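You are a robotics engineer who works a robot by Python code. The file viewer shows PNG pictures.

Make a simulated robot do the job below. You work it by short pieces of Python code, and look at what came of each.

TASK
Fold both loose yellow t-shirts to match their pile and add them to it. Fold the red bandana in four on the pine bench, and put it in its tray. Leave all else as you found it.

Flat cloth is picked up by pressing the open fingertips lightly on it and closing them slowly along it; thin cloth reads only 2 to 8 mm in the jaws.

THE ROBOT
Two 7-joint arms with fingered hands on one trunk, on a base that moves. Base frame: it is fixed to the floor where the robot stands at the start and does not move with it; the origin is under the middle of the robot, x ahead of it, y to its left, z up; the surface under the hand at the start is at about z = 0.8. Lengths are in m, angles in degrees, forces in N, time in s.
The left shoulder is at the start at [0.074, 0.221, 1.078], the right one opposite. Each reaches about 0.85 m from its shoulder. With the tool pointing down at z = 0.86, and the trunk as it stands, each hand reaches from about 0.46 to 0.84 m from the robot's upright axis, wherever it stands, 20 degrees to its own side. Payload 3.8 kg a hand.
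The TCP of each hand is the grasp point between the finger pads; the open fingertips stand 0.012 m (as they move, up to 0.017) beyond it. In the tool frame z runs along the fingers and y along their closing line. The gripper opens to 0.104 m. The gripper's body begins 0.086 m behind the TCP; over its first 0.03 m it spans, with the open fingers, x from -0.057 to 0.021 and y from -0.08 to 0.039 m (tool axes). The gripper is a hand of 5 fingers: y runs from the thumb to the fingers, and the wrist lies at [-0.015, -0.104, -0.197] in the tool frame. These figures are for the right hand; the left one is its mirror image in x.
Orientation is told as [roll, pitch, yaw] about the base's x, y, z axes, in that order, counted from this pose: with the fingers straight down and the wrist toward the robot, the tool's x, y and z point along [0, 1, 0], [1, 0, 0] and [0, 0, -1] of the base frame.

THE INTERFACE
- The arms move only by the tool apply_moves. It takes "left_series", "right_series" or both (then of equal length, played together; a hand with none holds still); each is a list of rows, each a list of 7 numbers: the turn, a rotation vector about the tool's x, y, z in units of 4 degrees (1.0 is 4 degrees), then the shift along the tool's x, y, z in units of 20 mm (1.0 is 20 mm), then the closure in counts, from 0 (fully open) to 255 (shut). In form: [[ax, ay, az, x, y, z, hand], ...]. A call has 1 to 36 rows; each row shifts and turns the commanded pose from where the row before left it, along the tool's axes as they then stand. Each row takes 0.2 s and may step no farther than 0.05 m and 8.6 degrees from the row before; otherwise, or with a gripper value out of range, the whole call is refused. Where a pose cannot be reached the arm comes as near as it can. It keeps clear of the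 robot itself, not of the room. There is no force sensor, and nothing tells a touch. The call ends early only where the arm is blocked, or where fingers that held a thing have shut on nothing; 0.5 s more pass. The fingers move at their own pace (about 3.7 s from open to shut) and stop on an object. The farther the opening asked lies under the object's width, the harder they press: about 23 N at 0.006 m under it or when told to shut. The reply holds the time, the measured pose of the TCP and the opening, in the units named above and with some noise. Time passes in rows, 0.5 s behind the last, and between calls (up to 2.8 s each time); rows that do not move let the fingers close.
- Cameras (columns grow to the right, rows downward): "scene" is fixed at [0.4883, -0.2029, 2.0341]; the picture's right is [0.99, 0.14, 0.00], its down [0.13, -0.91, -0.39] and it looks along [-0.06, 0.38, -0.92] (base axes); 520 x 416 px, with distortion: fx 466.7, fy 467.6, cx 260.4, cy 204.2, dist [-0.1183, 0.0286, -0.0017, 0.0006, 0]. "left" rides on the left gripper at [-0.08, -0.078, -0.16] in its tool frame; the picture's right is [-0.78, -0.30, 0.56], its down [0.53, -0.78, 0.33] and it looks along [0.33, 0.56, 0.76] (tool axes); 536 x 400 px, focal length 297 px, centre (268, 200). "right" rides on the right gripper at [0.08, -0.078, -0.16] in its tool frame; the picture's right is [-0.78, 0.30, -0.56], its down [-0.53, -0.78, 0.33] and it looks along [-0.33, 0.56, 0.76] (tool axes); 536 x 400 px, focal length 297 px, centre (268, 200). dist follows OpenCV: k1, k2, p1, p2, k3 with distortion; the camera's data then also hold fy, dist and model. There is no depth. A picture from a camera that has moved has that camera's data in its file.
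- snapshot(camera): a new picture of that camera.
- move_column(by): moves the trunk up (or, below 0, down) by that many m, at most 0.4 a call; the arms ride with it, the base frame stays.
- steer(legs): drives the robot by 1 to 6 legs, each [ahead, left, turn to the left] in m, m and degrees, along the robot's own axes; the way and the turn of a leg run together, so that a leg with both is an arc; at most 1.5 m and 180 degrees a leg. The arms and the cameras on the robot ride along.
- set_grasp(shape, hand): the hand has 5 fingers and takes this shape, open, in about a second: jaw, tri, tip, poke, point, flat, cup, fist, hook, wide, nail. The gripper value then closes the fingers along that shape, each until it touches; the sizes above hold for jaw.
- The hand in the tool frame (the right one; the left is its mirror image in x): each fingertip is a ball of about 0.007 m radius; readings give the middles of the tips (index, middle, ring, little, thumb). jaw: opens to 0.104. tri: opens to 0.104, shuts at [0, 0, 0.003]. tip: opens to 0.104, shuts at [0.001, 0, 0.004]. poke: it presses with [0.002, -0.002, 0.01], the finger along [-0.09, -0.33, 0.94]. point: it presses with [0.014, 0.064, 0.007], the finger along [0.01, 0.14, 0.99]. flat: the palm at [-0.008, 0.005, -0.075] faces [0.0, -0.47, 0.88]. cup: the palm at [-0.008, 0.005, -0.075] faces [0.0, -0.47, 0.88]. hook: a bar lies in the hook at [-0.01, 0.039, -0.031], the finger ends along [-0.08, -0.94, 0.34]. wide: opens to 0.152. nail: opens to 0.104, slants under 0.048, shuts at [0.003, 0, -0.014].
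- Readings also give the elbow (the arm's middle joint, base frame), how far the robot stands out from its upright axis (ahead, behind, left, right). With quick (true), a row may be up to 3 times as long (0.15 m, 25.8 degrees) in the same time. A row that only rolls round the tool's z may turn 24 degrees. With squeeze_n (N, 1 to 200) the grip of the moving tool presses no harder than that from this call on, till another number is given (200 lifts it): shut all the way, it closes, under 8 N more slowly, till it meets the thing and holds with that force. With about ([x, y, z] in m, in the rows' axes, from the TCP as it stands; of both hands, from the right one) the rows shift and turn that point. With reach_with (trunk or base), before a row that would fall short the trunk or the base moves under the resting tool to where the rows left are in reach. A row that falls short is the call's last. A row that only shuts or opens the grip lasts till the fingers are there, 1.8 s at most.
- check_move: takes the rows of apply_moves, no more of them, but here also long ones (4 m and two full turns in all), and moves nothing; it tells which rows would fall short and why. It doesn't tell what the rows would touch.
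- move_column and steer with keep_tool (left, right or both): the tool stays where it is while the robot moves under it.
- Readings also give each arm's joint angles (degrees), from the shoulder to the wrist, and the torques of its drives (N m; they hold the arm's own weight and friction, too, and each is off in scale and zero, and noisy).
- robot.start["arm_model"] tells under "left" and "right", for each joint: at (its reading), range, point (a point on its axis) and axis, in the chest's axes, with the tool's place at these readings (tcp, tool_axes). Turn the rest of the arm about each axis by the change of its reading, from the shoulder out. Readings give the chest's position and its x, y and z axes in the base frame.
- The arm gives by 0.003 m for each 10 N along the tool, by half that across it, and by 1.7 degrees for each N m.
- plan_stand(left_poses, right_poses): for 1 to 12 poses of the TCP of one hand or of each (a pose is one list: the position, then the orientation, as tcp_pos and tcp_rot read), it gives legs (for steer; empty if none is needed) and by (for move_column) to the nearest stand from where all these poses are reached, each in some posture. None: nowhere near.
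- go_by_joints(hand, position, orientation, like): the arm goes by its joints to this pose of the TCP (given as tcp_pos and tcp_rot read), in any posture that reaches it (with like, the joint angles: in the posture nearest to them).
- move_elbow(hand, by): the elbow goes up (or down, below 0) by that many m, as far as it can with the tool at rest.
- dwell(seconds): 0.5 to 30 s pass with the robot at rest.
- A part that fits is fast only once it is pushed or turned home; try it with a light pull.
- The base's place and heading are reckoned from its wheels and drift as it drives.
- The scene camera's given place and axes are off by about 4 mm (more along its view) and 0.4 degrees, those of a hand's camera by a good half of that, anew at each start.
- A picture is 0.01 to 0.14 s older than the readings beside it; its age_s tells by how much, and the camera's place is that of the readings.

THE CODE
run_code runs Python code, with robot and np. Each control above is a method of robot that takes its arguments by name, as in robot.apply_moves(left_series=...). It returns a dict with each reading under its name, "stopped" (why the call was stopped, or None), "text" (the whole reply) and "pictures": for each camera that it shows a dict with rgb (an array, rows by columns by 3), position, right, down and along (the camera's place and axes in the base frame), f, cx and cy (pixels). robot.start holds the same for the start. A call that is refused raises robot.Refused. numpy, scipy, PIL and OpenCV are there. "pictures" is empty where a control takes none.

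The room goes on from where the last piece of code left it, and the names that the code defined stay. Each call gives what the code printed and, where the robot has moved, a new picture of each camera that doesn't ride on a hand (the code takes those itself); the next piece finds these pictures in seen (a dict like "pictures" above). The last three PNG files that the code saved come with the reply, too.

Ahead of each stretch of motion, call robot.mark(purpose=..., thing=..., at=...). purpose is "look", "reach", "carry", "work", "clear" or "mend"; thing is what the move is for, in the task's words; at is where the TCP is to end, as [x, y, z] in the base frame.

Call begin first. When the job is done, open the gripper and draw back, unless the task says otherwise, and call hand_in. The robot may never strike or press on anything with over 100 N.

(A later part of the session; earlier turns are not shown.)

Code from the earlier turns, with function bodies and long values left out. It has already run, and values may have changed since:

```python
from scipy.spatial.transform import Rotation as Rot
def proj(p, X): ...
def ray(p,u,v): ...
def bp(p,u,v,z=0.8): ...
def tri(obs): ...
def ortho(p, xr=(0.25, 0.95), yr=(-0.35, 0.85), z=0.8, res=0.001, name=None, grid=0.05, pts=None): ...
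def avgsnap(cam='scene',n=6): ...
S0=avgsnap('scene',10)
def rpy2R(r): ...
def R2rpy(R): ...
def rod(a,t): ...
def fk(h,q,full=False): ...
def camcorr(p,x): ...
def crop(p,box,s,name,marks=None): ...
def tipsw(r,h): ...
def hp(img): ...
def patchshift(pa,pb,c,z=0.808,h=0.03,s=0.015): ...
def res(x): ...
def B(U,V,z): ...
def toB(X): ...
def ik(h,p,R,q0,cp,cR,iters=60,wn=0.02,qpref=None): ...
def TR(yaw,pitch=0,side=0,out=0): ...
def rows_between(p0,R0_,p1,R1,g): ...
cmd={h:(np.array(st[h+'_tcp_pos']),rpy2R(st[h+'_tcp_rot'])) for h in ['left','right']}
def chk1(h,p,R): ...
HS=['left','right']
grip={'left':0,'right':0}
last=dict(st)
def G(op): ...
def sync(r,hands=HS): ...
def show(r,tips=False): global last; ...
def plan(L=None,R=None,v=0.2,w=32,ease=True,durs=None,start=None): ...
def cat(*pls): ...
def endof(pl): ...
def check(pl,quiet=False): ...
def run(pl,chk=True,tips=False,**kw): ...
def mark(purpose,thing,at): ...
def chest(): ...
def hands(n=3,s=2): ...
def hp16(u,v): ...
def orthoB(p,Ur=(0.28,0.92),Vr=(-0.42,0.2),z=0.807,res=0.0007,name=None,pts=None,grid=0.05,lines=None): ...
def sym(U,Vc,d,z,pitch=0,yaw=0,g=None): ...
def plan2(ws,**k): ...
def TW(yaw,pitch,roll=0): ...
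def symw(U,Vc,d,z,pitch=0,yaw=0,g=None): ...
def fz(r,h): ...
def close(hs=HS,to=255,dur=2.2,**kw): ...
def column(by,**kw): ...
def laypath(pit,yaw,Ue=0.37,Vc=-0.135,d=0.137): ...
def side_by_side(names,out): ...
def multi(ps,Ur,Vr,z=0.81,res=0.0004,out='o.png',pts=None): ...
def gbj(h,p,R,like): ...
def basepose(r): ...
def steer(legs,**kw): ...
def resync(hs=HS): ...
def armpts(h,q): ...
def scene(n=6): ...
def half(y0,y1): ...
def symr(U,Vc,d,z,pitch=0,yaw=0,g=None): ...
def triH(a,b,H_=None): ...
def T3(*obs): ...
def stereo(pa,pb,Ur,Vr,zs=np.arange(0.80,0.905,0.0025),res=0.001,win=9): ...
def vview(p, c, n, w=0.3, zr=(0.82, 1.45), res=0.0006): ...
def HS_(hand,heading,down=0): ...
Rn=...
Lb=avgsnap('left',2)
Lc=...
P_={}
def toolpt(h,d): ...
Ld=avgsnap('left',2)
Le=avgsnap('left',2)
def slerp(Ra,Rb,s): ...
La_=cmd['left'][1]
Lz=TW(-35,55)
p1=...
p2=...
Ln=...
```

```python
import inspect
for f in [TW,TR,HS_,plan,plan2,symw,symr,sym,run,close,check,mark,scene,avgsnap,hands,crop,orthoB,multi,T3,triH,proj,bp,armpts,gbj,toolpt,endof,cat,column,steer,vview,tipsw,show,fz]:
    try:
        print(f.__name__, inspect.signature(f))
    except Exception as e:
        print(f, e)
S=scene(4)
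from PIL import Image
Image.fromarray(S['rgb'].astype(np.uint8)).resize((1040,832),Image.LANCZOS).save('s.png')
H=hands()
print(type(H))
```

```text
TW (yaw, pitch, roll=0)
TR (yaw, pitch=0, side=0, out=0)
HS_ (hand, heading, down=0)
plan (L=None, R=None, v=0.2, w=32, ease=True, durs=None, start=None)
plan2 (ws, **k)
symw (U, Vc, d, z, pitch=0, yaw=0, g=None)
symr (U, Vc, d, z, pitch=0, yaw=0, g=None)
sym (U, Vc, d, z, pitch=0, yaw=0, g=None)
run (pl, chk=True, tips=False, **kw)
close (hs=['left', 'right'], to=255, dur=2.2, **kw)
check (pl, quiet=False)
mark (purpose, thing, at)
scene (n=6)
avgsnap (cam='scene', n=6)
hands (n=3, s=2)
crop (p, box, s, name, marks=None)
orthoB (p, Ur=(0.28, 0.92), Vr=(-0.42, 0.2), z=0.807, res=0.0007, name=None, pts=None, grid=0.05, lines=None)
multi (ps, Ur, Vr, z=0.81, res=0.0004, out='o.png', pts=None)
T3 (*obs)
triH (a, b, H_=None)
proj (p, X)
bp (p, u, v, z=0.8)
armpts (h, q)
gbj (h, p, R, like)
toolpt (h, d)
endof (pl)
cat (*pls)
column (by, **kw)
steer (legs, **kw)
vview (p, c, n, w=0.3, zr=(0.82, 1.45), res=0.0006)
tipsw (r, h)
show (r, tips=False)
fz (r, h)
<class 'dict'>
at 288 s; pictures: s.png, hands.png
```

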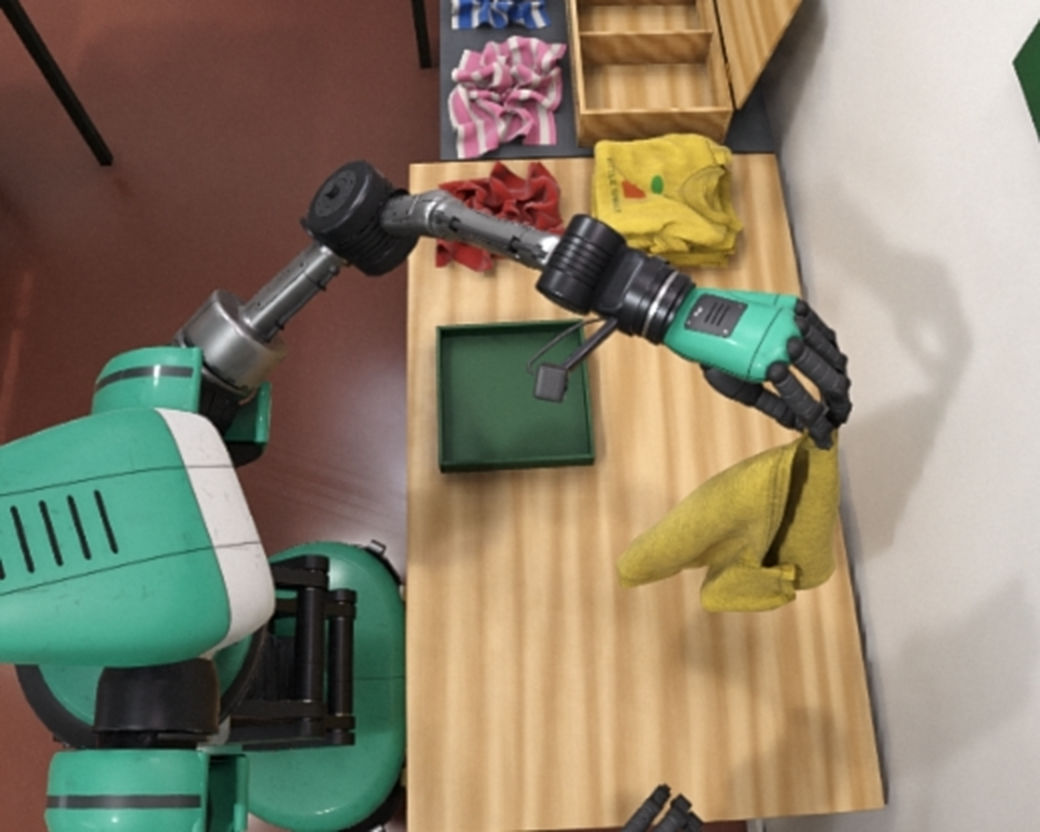

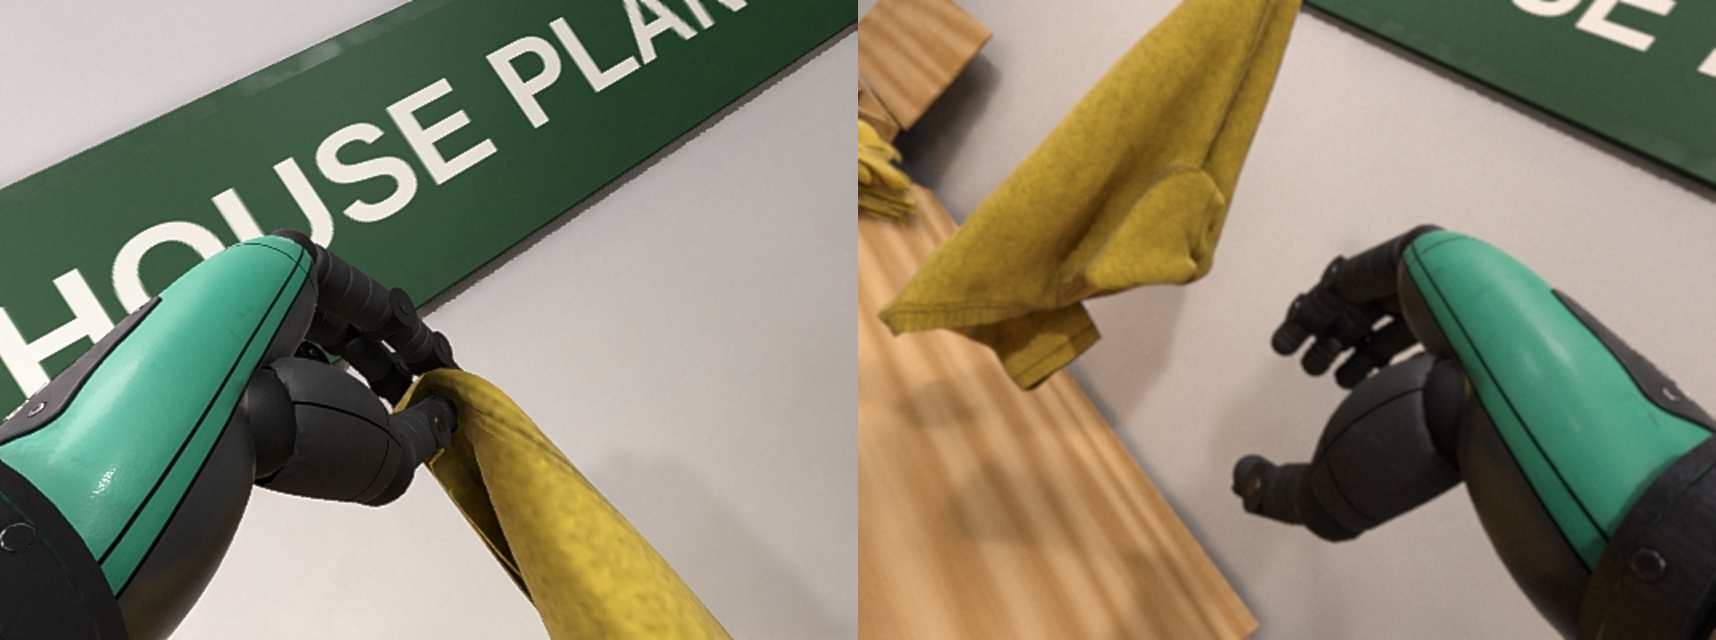

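```python
print(H.keys())
S=scene(10)
crop(S,(290,190,440,320),7,'a.png')
Ra=avgsnap('right',6); La=avgsnap('left',6)
crop(Ra,(0,0,300,260),4,'b.png')
crop(La,(200,180,480,400),4,'c.png')
print(cmd,grip)
print(toB(S['position']),toB(Ra['position']),toB(La['position']))
```

```text
dict_keys(['left', 'right'])
{'left': (array([0.67924585, 0.06800787, 1.37      ]), array([[ 4.10559714e-01,  5.23006332e-01,  7.46930451e-01],
       [ 9.11833714e-01, -2.35487378e-01, -3.36310829e-01],
       [ 5.55111512e-17,  8.19152044e-01, -5.73576436e-01]])), 'right': (array([ 0.6117635, -0.2196484,  1.1      ]), array([[-0.82668796,  0.39786116,  0.39786116],
       [ 0.56266065,  0.58455667,  0.58455667],
       [ 0.        ,  0.70710678, -0.70710678]]))} {'left': 255.0, 'right': 145.0}
[ 0.44559338 -0.29814165  2.03254783] [ 0.38504638 -0.39167289  1.1562    ] [ 0.49045487 -0.02500537  1.3971    ]
at 288 s; pictures: a.png, b.png, c.png
```

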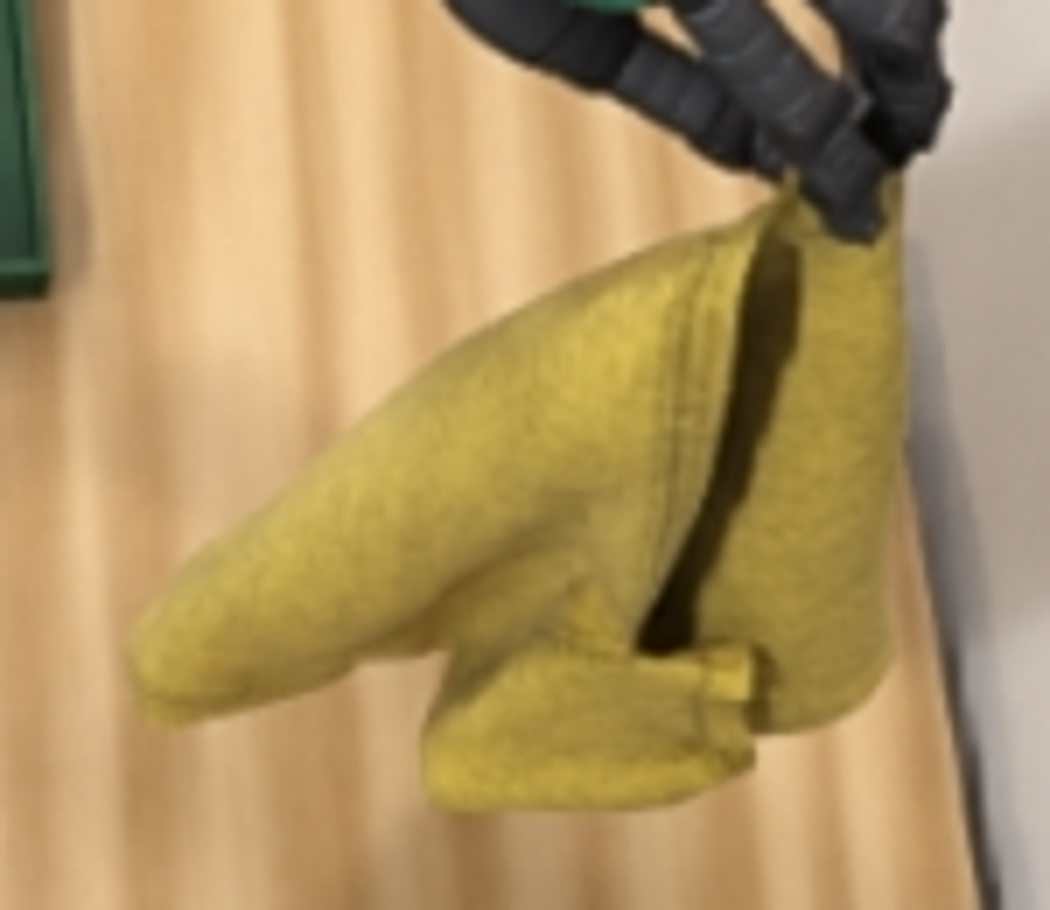

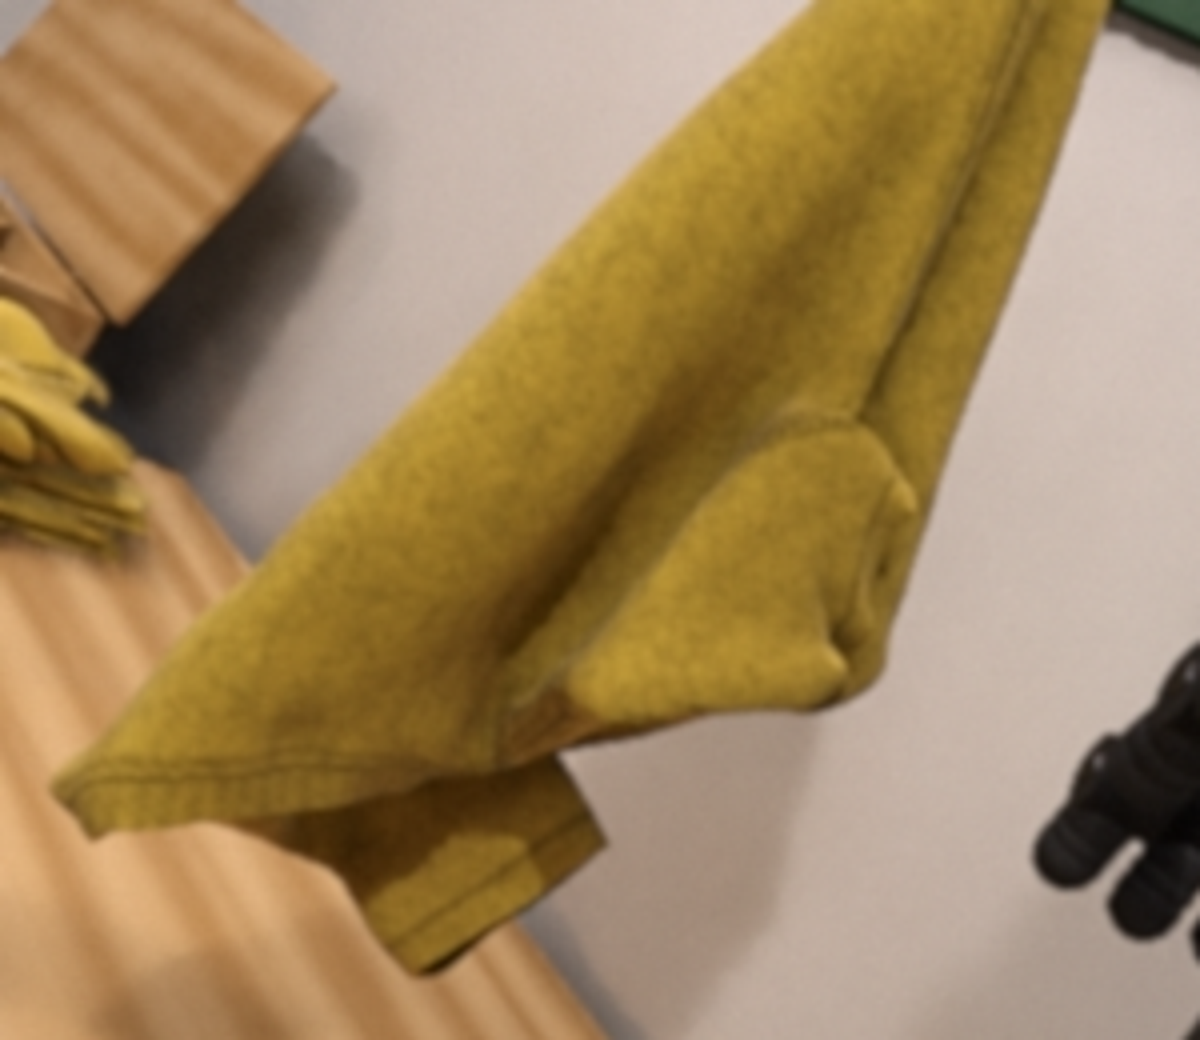

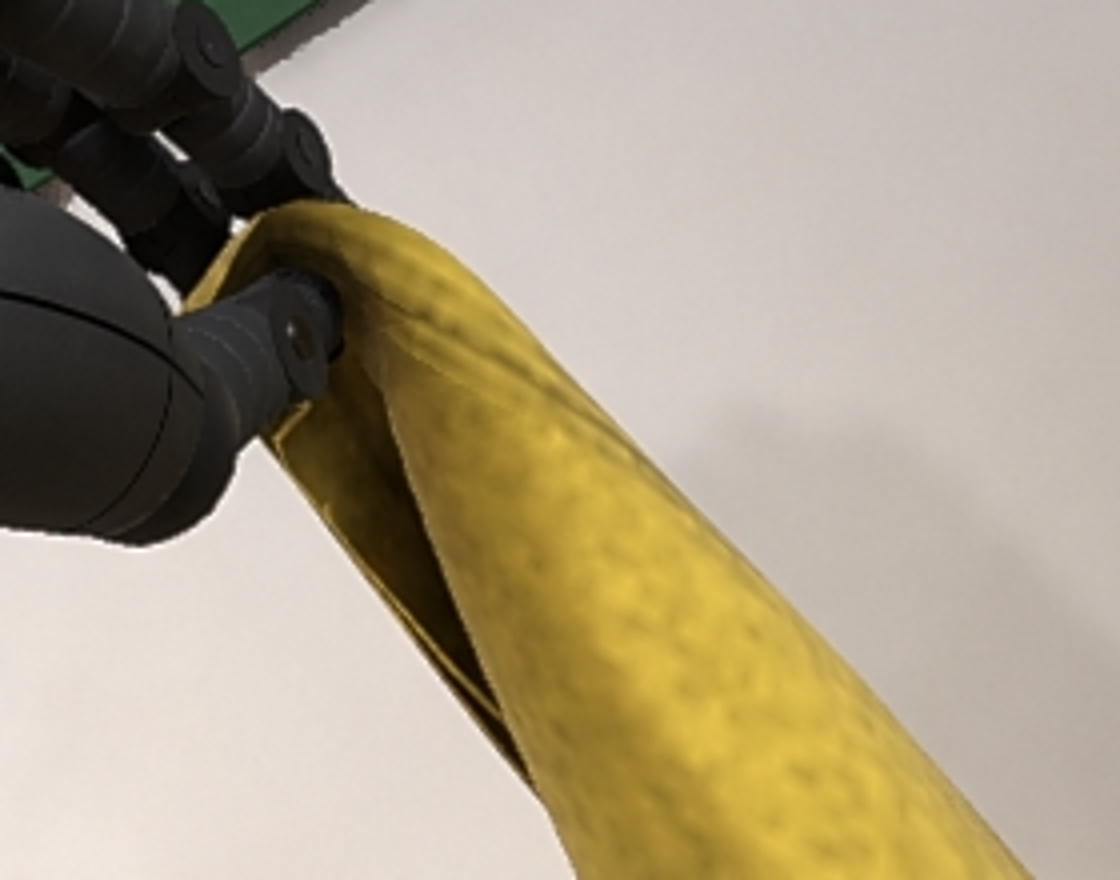

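```python
pics=[(k,v) for k,v in list(globals().items()) if isinstance(v,dict) and 'rgb' in v]
for k,v in pics: print(k, v['rgb'].shape, np.round(toB(v['position']),3))
```

```text
S0 (416, 520, 3) [ 0.442 -0.29   2.034]
L0 (400, 536, 3) [0.35  0.325 1.185]
R0 (400, 536, 3) [0.367 0.075 1.134]
S0c (416, 520, 3) [ 0.443 -0.292  2.033]
Lh (400, 536, 3) [ 0.628 -0.017  1.02 ]
Rh (400, 536, 3) [ 0.631 -0.127  1.019]
S (416, 520, 3) [ 0.446 -0.298  2.033]
Rr (400, 536, 3) [0.511 0.39  1.128]
Ll (400, 536, 3) [0.446 0.568 1.108]
Ln (400, 536, 3) [ 0.49  -0.025  1.397]
Rn (400, 536, 3) [0.601 0.002 1.413]
S0d (416, 520, 3) [ 0.443 -0.288  2.033]
L0d (400, 536, 3) [0.35  0.331 1.185]
Rq (400, 536, 3) [0.61 0.3  1.09]
La (400, 536, 3) [ 0.49  -0.025  1.397]
Lb (400, 536, 3) [ 0.397 -0.024  1.209]
Lc (400, 536, 3) [ 0.49  -0.041  1.196]
Ld (400, 536, 3) [ 0.527 -0.077  1.201]
Le (400, 536, 3) [ 0.527 -0.077  1.2  ]
Ra (400, 536, 3) [ 0.385 -0.392  1.156]
at 288 s; pictures: none, as the robot has not moved
```

```python
ims=[Lb,Lc,Ld,Le,Ln,Rn]
W=Image.new('RGB',(536*3,800))
for i,p in enumerate(ims):
    W.paste(Image.fromarray(np.clip(p['rgb'],0,255).astype(np.uint8)),((i%3)*536,(i//3)*400))
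W.save('a.png')
crop(S0,(200,0,460,416),3,'b.png')
```

```text
at 288 s; pictures: a.png, b.png
```

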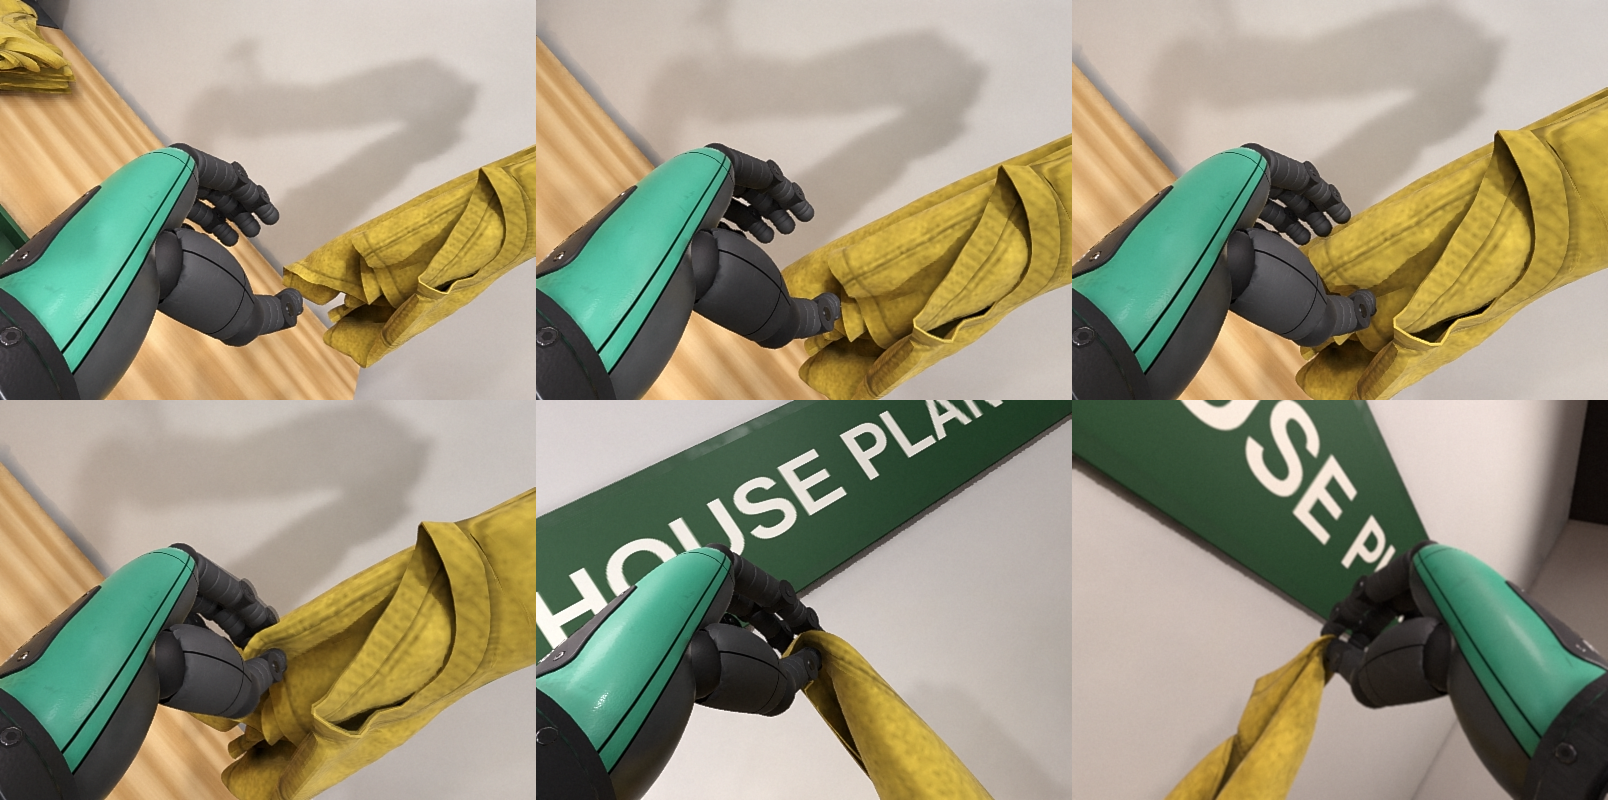

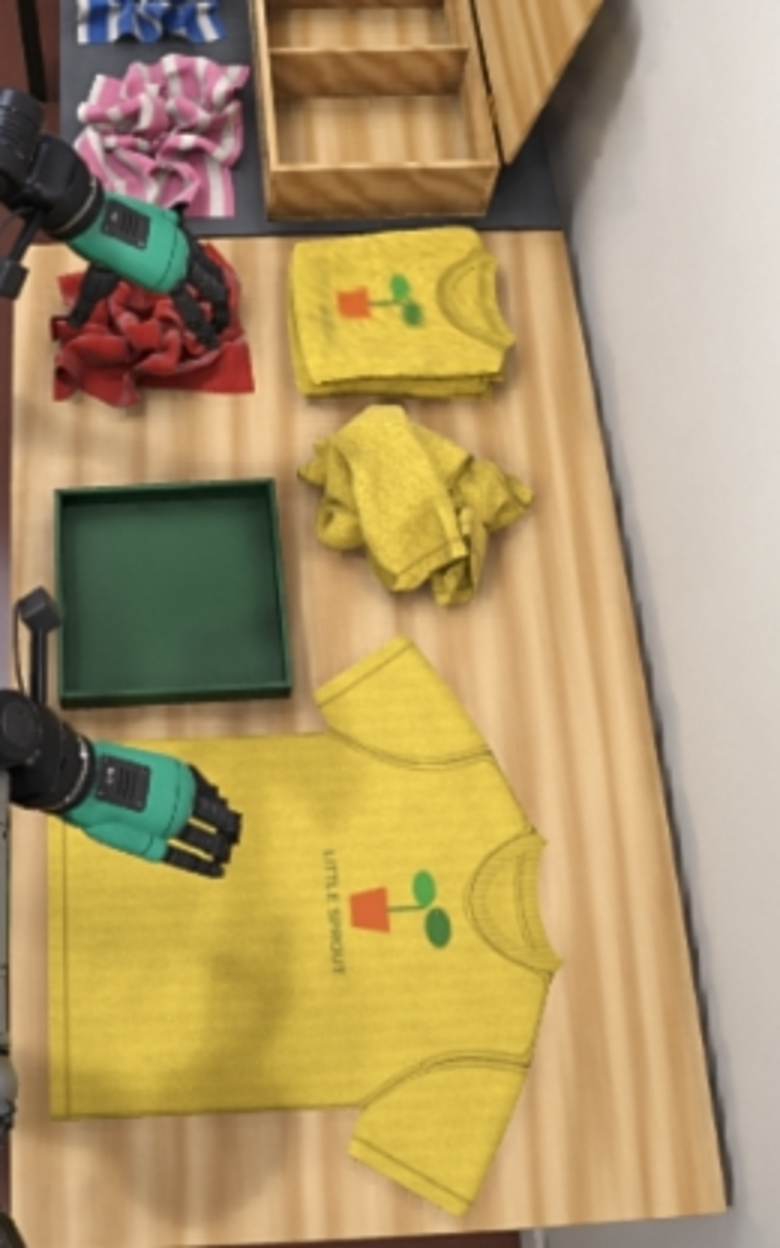

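```python
sa=lambda x,y:(S,290+x/7,190+y/7)
rb=lambda x,y:(Ra,x/4,y/4)
print('collar tip',T3(sa(150,715),rb(70,815)))
print('cuff A top',T3(sa(750,670),rb(910,500)))
print('cuff A tip',T3(sa(750,760),rb(840,665)))
print('shoulder A',T3(sa(440,795),rb(580,700)))
print('armpit A',T3(sa(640,650),rb(855,415)))
# lowest point
for U in (0.62,0.66,0.70):
    o=toB(Ra['position']); d=toB(bp(Ra,425/4,972/4,0.8))-o
    print(o+d*(U-o[0])/d[0])
print(inspect.getdoc(plan))
```

```text
collar tip (array([ 0.569, -0.071,  0.944]), [(np.float64(-2.8), np.float64(-1.3)), (np.float64(7.8), np.float64(2.7))])
cuff A top (array([ 0.718, -0.112,  1.148]), [(np.float64(-0.2), np.float64(-0.3)), (np.float64(0.5), np.float64(0.3))])
cuff A tip (array([ 0.732, -0.123,  1.085]), [(np.float64(-1.5), np.float64(-1.5)), (np.float64(2.5), np.float64(1.6))])
shoulder A (array([ 0.646, -0.12 ,  1.041]), [(np.float64(-2.1), np.float64(-1.7)), (np.float64(4.4), np.float64(2.4))])
armpit A (array([ 0.683, -0.106,  1.16 ]), [(np.float64(-1.2), np.float64(-1.0)), (np.float64(2.0), np.float64(1.4))])
[ 0.62       -0.15058982  0.9600227 ]
[ 0.66       -0.1095463   0.92662422]
[ 0.7        -0.06850279  0.89322575]
L,R: lists of waypoints (pos in bench frame or None, rotation or None, grip or None), equal length
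at 288 s; pictures: none, as the robot has not moved
```

```python
pl=plan(L=[((0.715,0.10,1.32),TW(-28,48),None),((0.705,-0.06,1.07),TW(-28,36),None),((0.69,-0.215,0.835),TW(-28,22),None)],v=0.2)
print(len(pl['left']) if isinstance(pl,dict) and 'left' in pl else type(pl))
check(pl)
```

```text
4
check 22 rows: every row is in reach
at 288 s; pictures: scene
```

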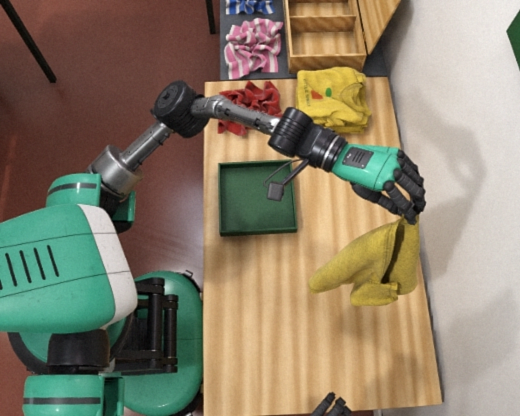

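```python
mark('work','second yellow t-shirt',(0.69,-0.215,0.835))
r=run(pl)
S=scene(6)
crop(S,(200,130,460,416),4,'a.png')
H=hands()
print(armpts('left',r['left']['joints'] if 'left' in r and 'joints' in r['left'] else last['left']) if False else '')
```

```text
t 293.0 stopped None chest [0.059, -0.0863, 1.0874] base [0.027, -0.0938, 10.6]
  left B [ 0.6898 -0.2153  0.8353] err mm [-0.2 -0.3  0.3] deg [-0.1 -0.1  0.1] gap 0.0022 q [94.4, 11.1, -95.3, 72.4, 33.6, -38.6, 62.9] tq [16.33, -1.14, 7.65, 0.95, -0.6, 0.33, 0.21]
  right B [ 0.5603 -0.3297  1.0996] err mm [ 0.3  0.3 -0.4] deg [-0.4  0.  -0. ] gap 0.0422 q [108.6, 87.4, -81.4, 113.3, 138.9, -27.7, -42.0] tq [8.58, -1.63, 5.96, 0.2, 0.43, 0.97, -0.02]
at 293 s; pictures: scene, a.png, hands.png
```

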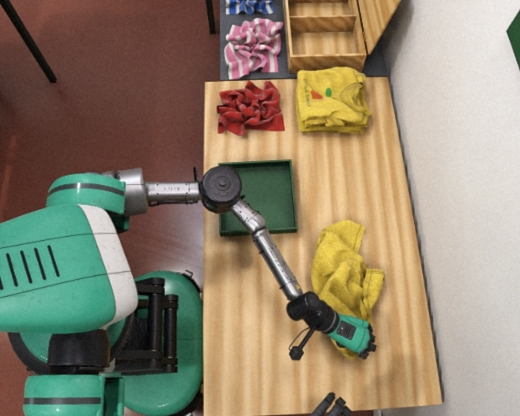

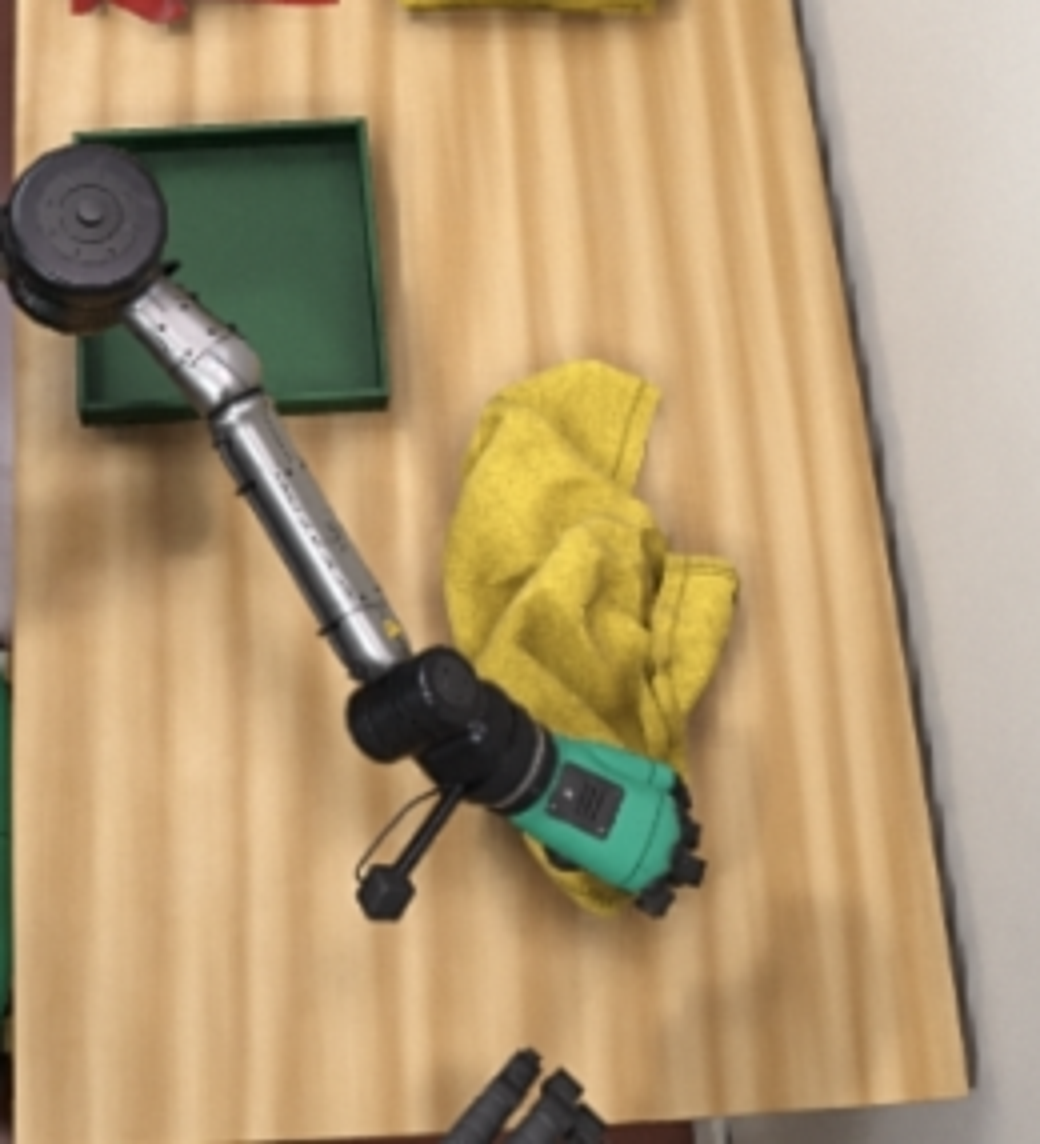

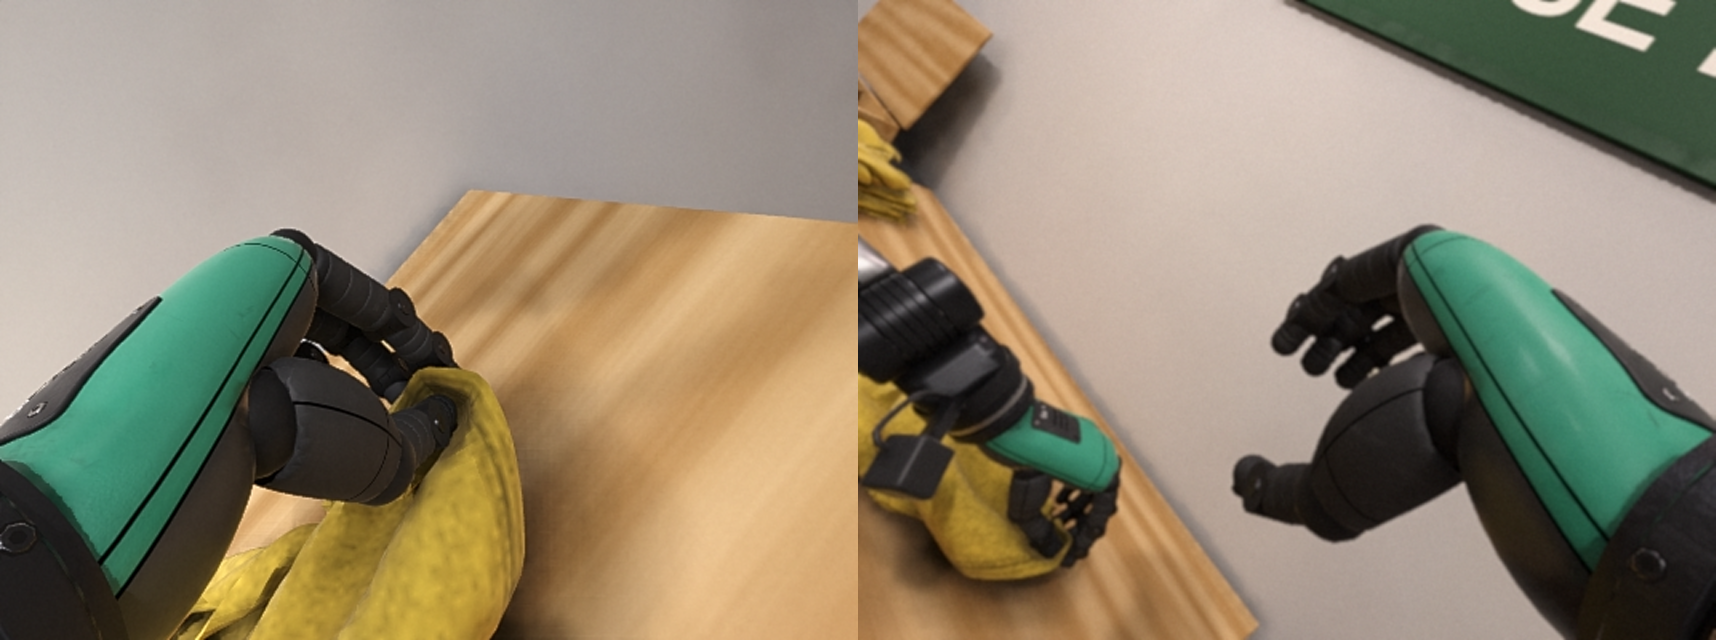

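```python
S=scene(12)
orthoB(S,(0.55,0.85),(-0.28,0.18),z=0.82,res=0.0004,name='a.png')
crop(S,(300,210,400,370),8,'b.png')
```

```text
at 293 s; pictures: a.png, b.png
```

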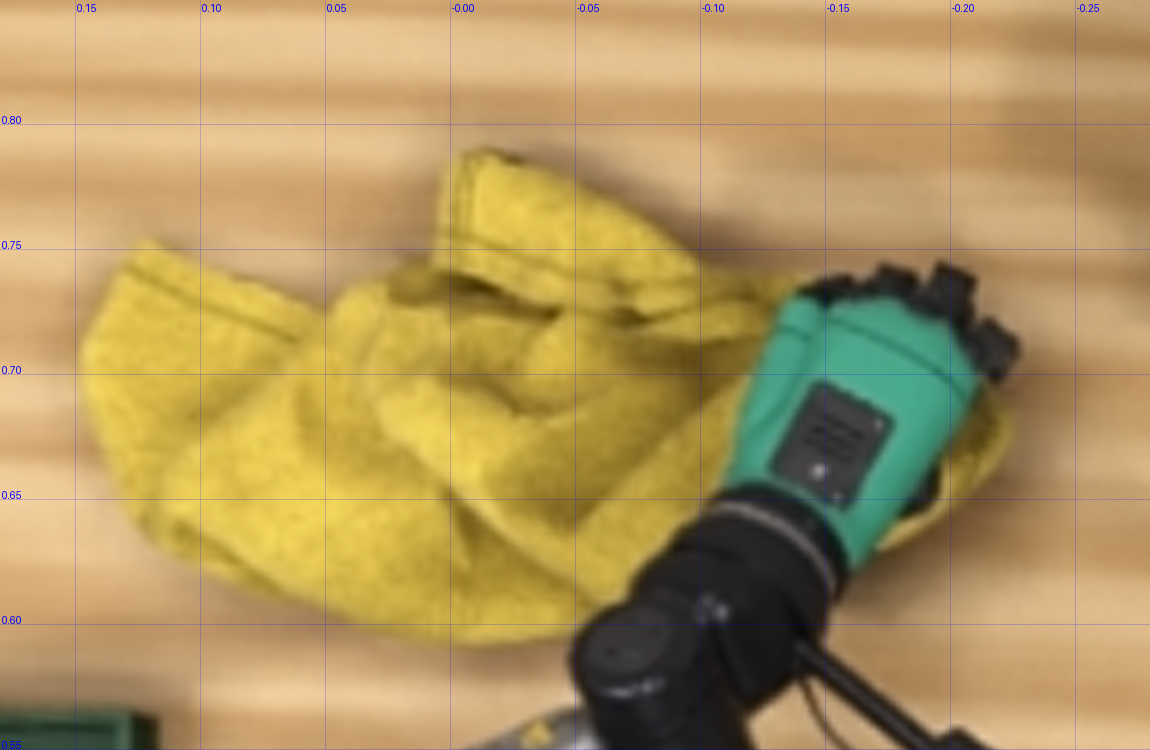

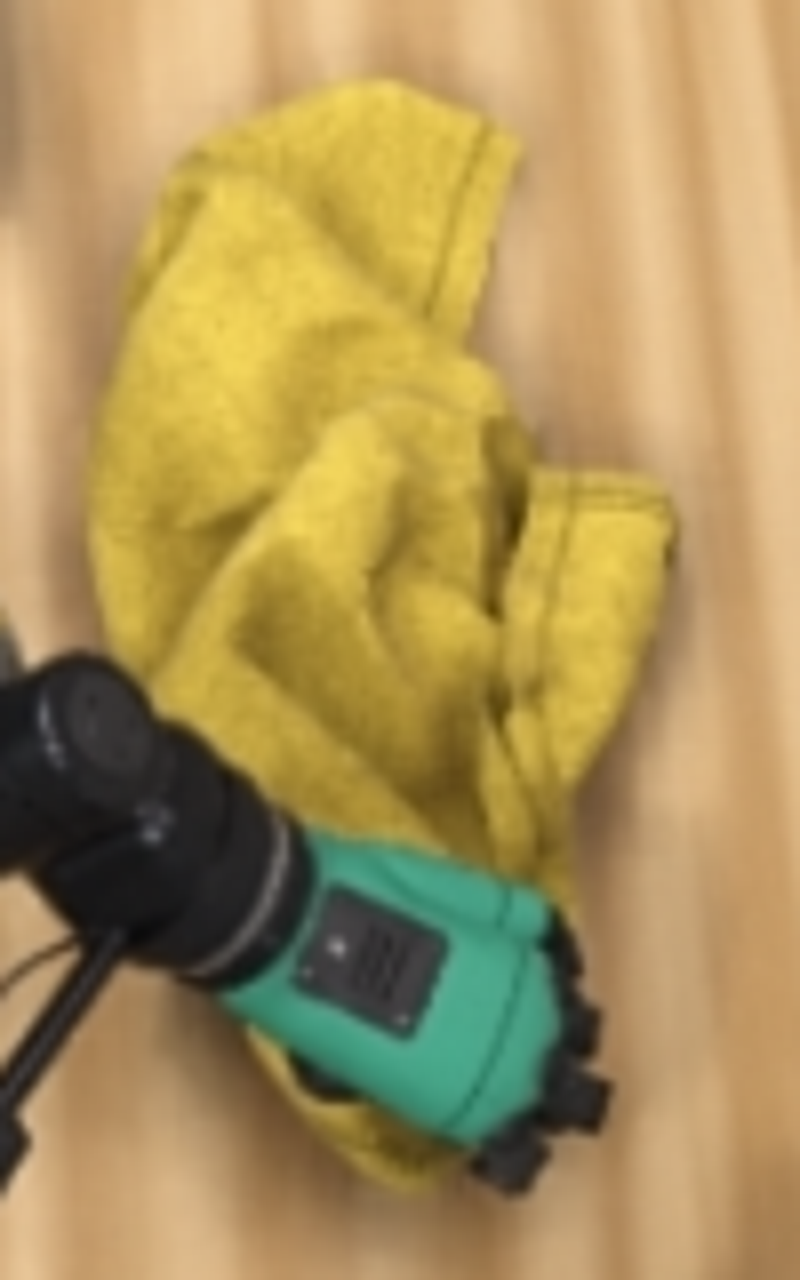

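```python
mark('reach','hem corners of the second yellow t-shirt',(0.735,0.0,0.92))
p0=plan(L=[((0.69,-0.215,0.83),None,G(0.035))],durs=[1.2])
p1=plan(L=[((0.685,-0.205,0.90),TW(-24,20),G(0.045)),((0.72,0.02,0.93),TW(-5,15),G(0.045))],
        R=[((0.58,-0.32,1.06),TW(35,36),G(0.045)),((0.665,-0.235,0.93),TW(5,12),G(0.045))],start=endof(p0),v=0.2)
pl=cat(p0,p1)
check(pl)
```

```text
Traceback (most recent call last):
  File "code84", line 3, in <module>
    p1=plan(L=[((0.685,-0.205,0.90),TW(-24,20),G(0.045)),((0.72,0.02,0.93),TW(-5,15),G(0.045))],
  File "code8", line 21, in plan
    s0=start[h] if start else (cmd[h][0],cmd[h][1],grip[h])
       ~~~~~^^^
KeyError: 'right'
at 293 s; pictures: none, as the robot has not moved
```

```python
p0=plan(L=[((0.69,-0.215,0.83),None,G(0.035))],R=[(None,None,None)],durs=[1.2])
p1=plan(L=[((0.685,-0.205,0.90),TW(-24,20),G(0.045)),((0.72,0.02,0.93),TW(-5,15),G(0.045))],
        R=[((0.575,-0.325,1.07),TW(38,38),G(0.045)),((0.665,-0.24,0.93),TW(5,12),G(0.045))],start=endof(p0),v=0.2)
pl=cat(p0,p1)
check(pl)
```

```text
check 20 rows: every row is in reach
at 293 s; pictures: scene
```

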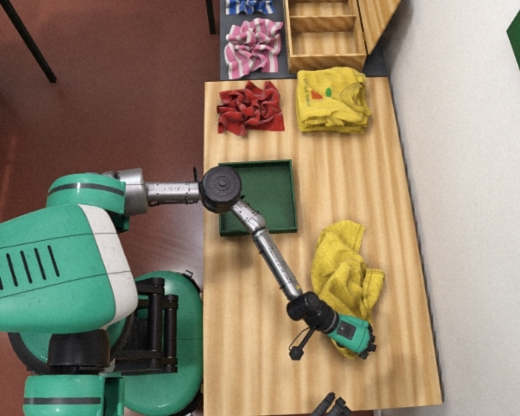

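```python
r=run(pl)
S=scene(8)
crop(S,(270,190,420,380),6,'a.png')
H=hands()
```

```text
t 298.7 stopped None chest [0.059, -0.0863, 1.0872] base [0.027, -0.0939, 10.6]
  left B [0.7197 0.0199 0.9302] err mm [-0.3 -0.1  0.2] deg [-0.1 -0.2  0.1] gap 0.0425 q [105.3, 37.1, -90.9, 86.0, 50.6, -55.8, 57.0] tq [16.39, -0.79, 8.13, -0.13, -0.68, 0.39, 0.19]
  right B [ 0.6653 -0.2391  0.9294] err mm [ 0.3  0.9 -0.6] deg [-0.   0.2  0.2] gap 0.0422 q [109.8, 46.6, -95.0, 99.5, 54.1, -58.7, 59.8] tq [15.26, -0.83, 6.33, 0.61, -0.87, 0.44, 0.04]
at 299 s; pictures: scene, a.png, hands.png
```

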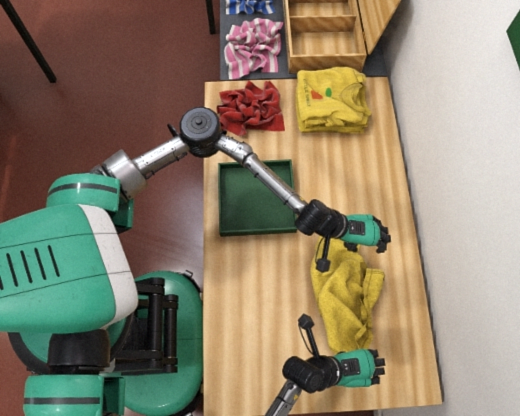

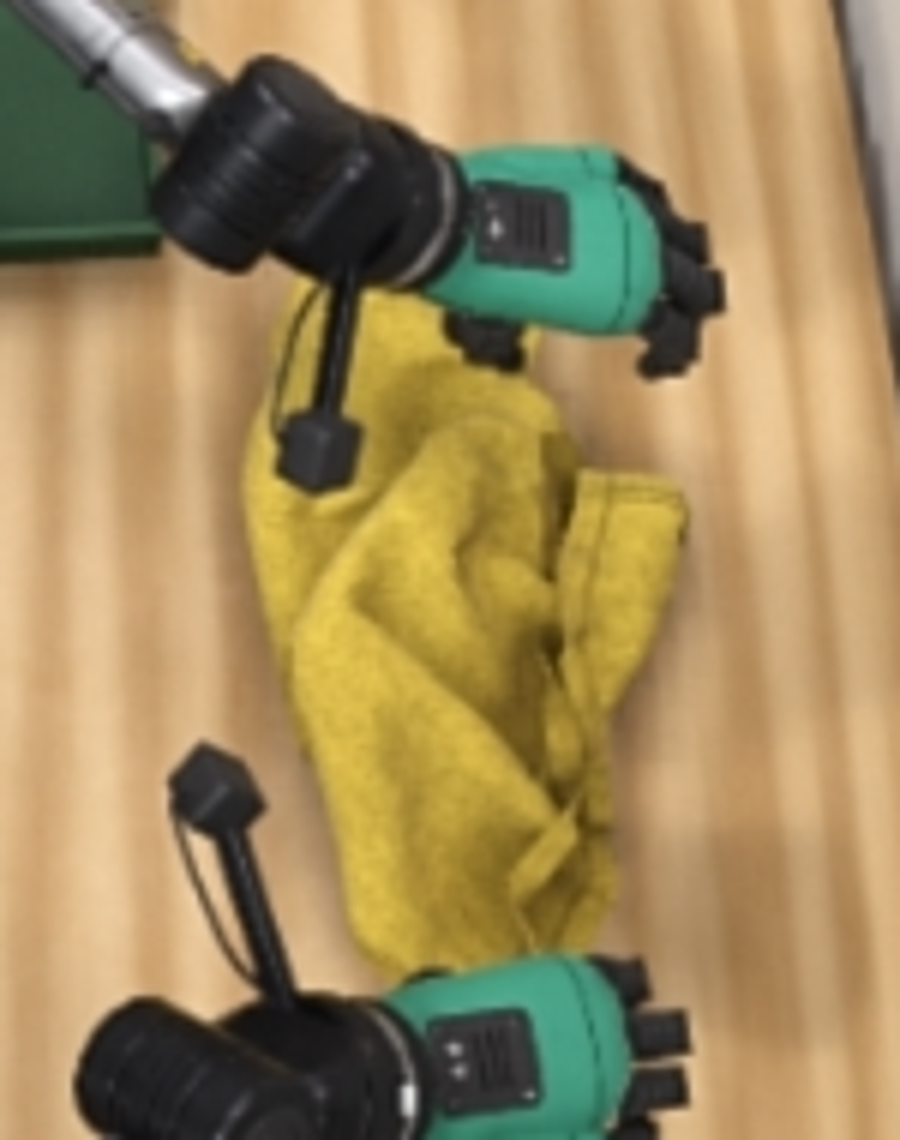

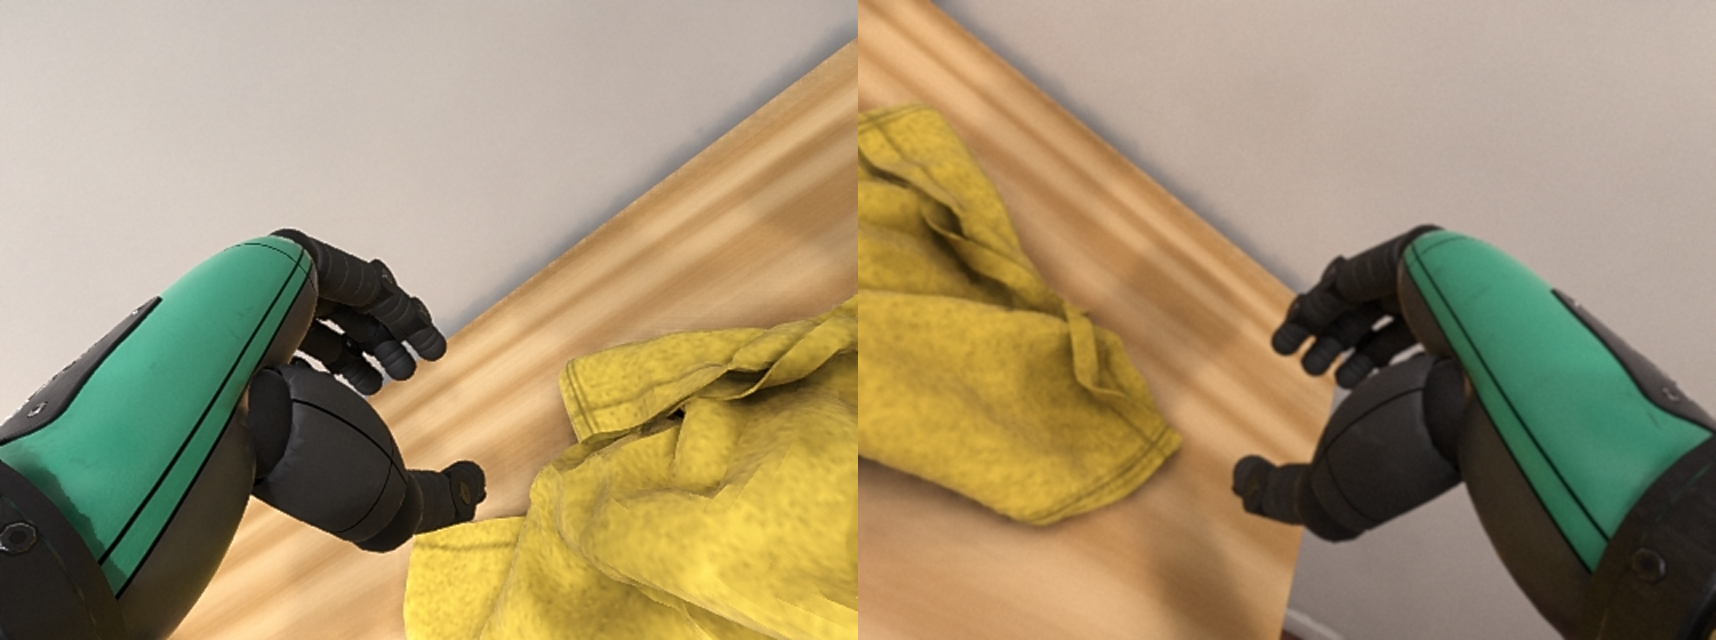

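```python
Lh=avgsnap('left',5); Rh=avgsnap('right',5)
crop(Lh,(320,180,536,360),5,'a.png')
crop(Rh,(0,50,230,340),4,'b.png')
multi([S,Rh],(0.58,0.82),(-0.28,0.06),z=0.81,res=0.0004,out='c.png')
```

```text
at 299 s; pictures: a.png, b.png, c.png
```

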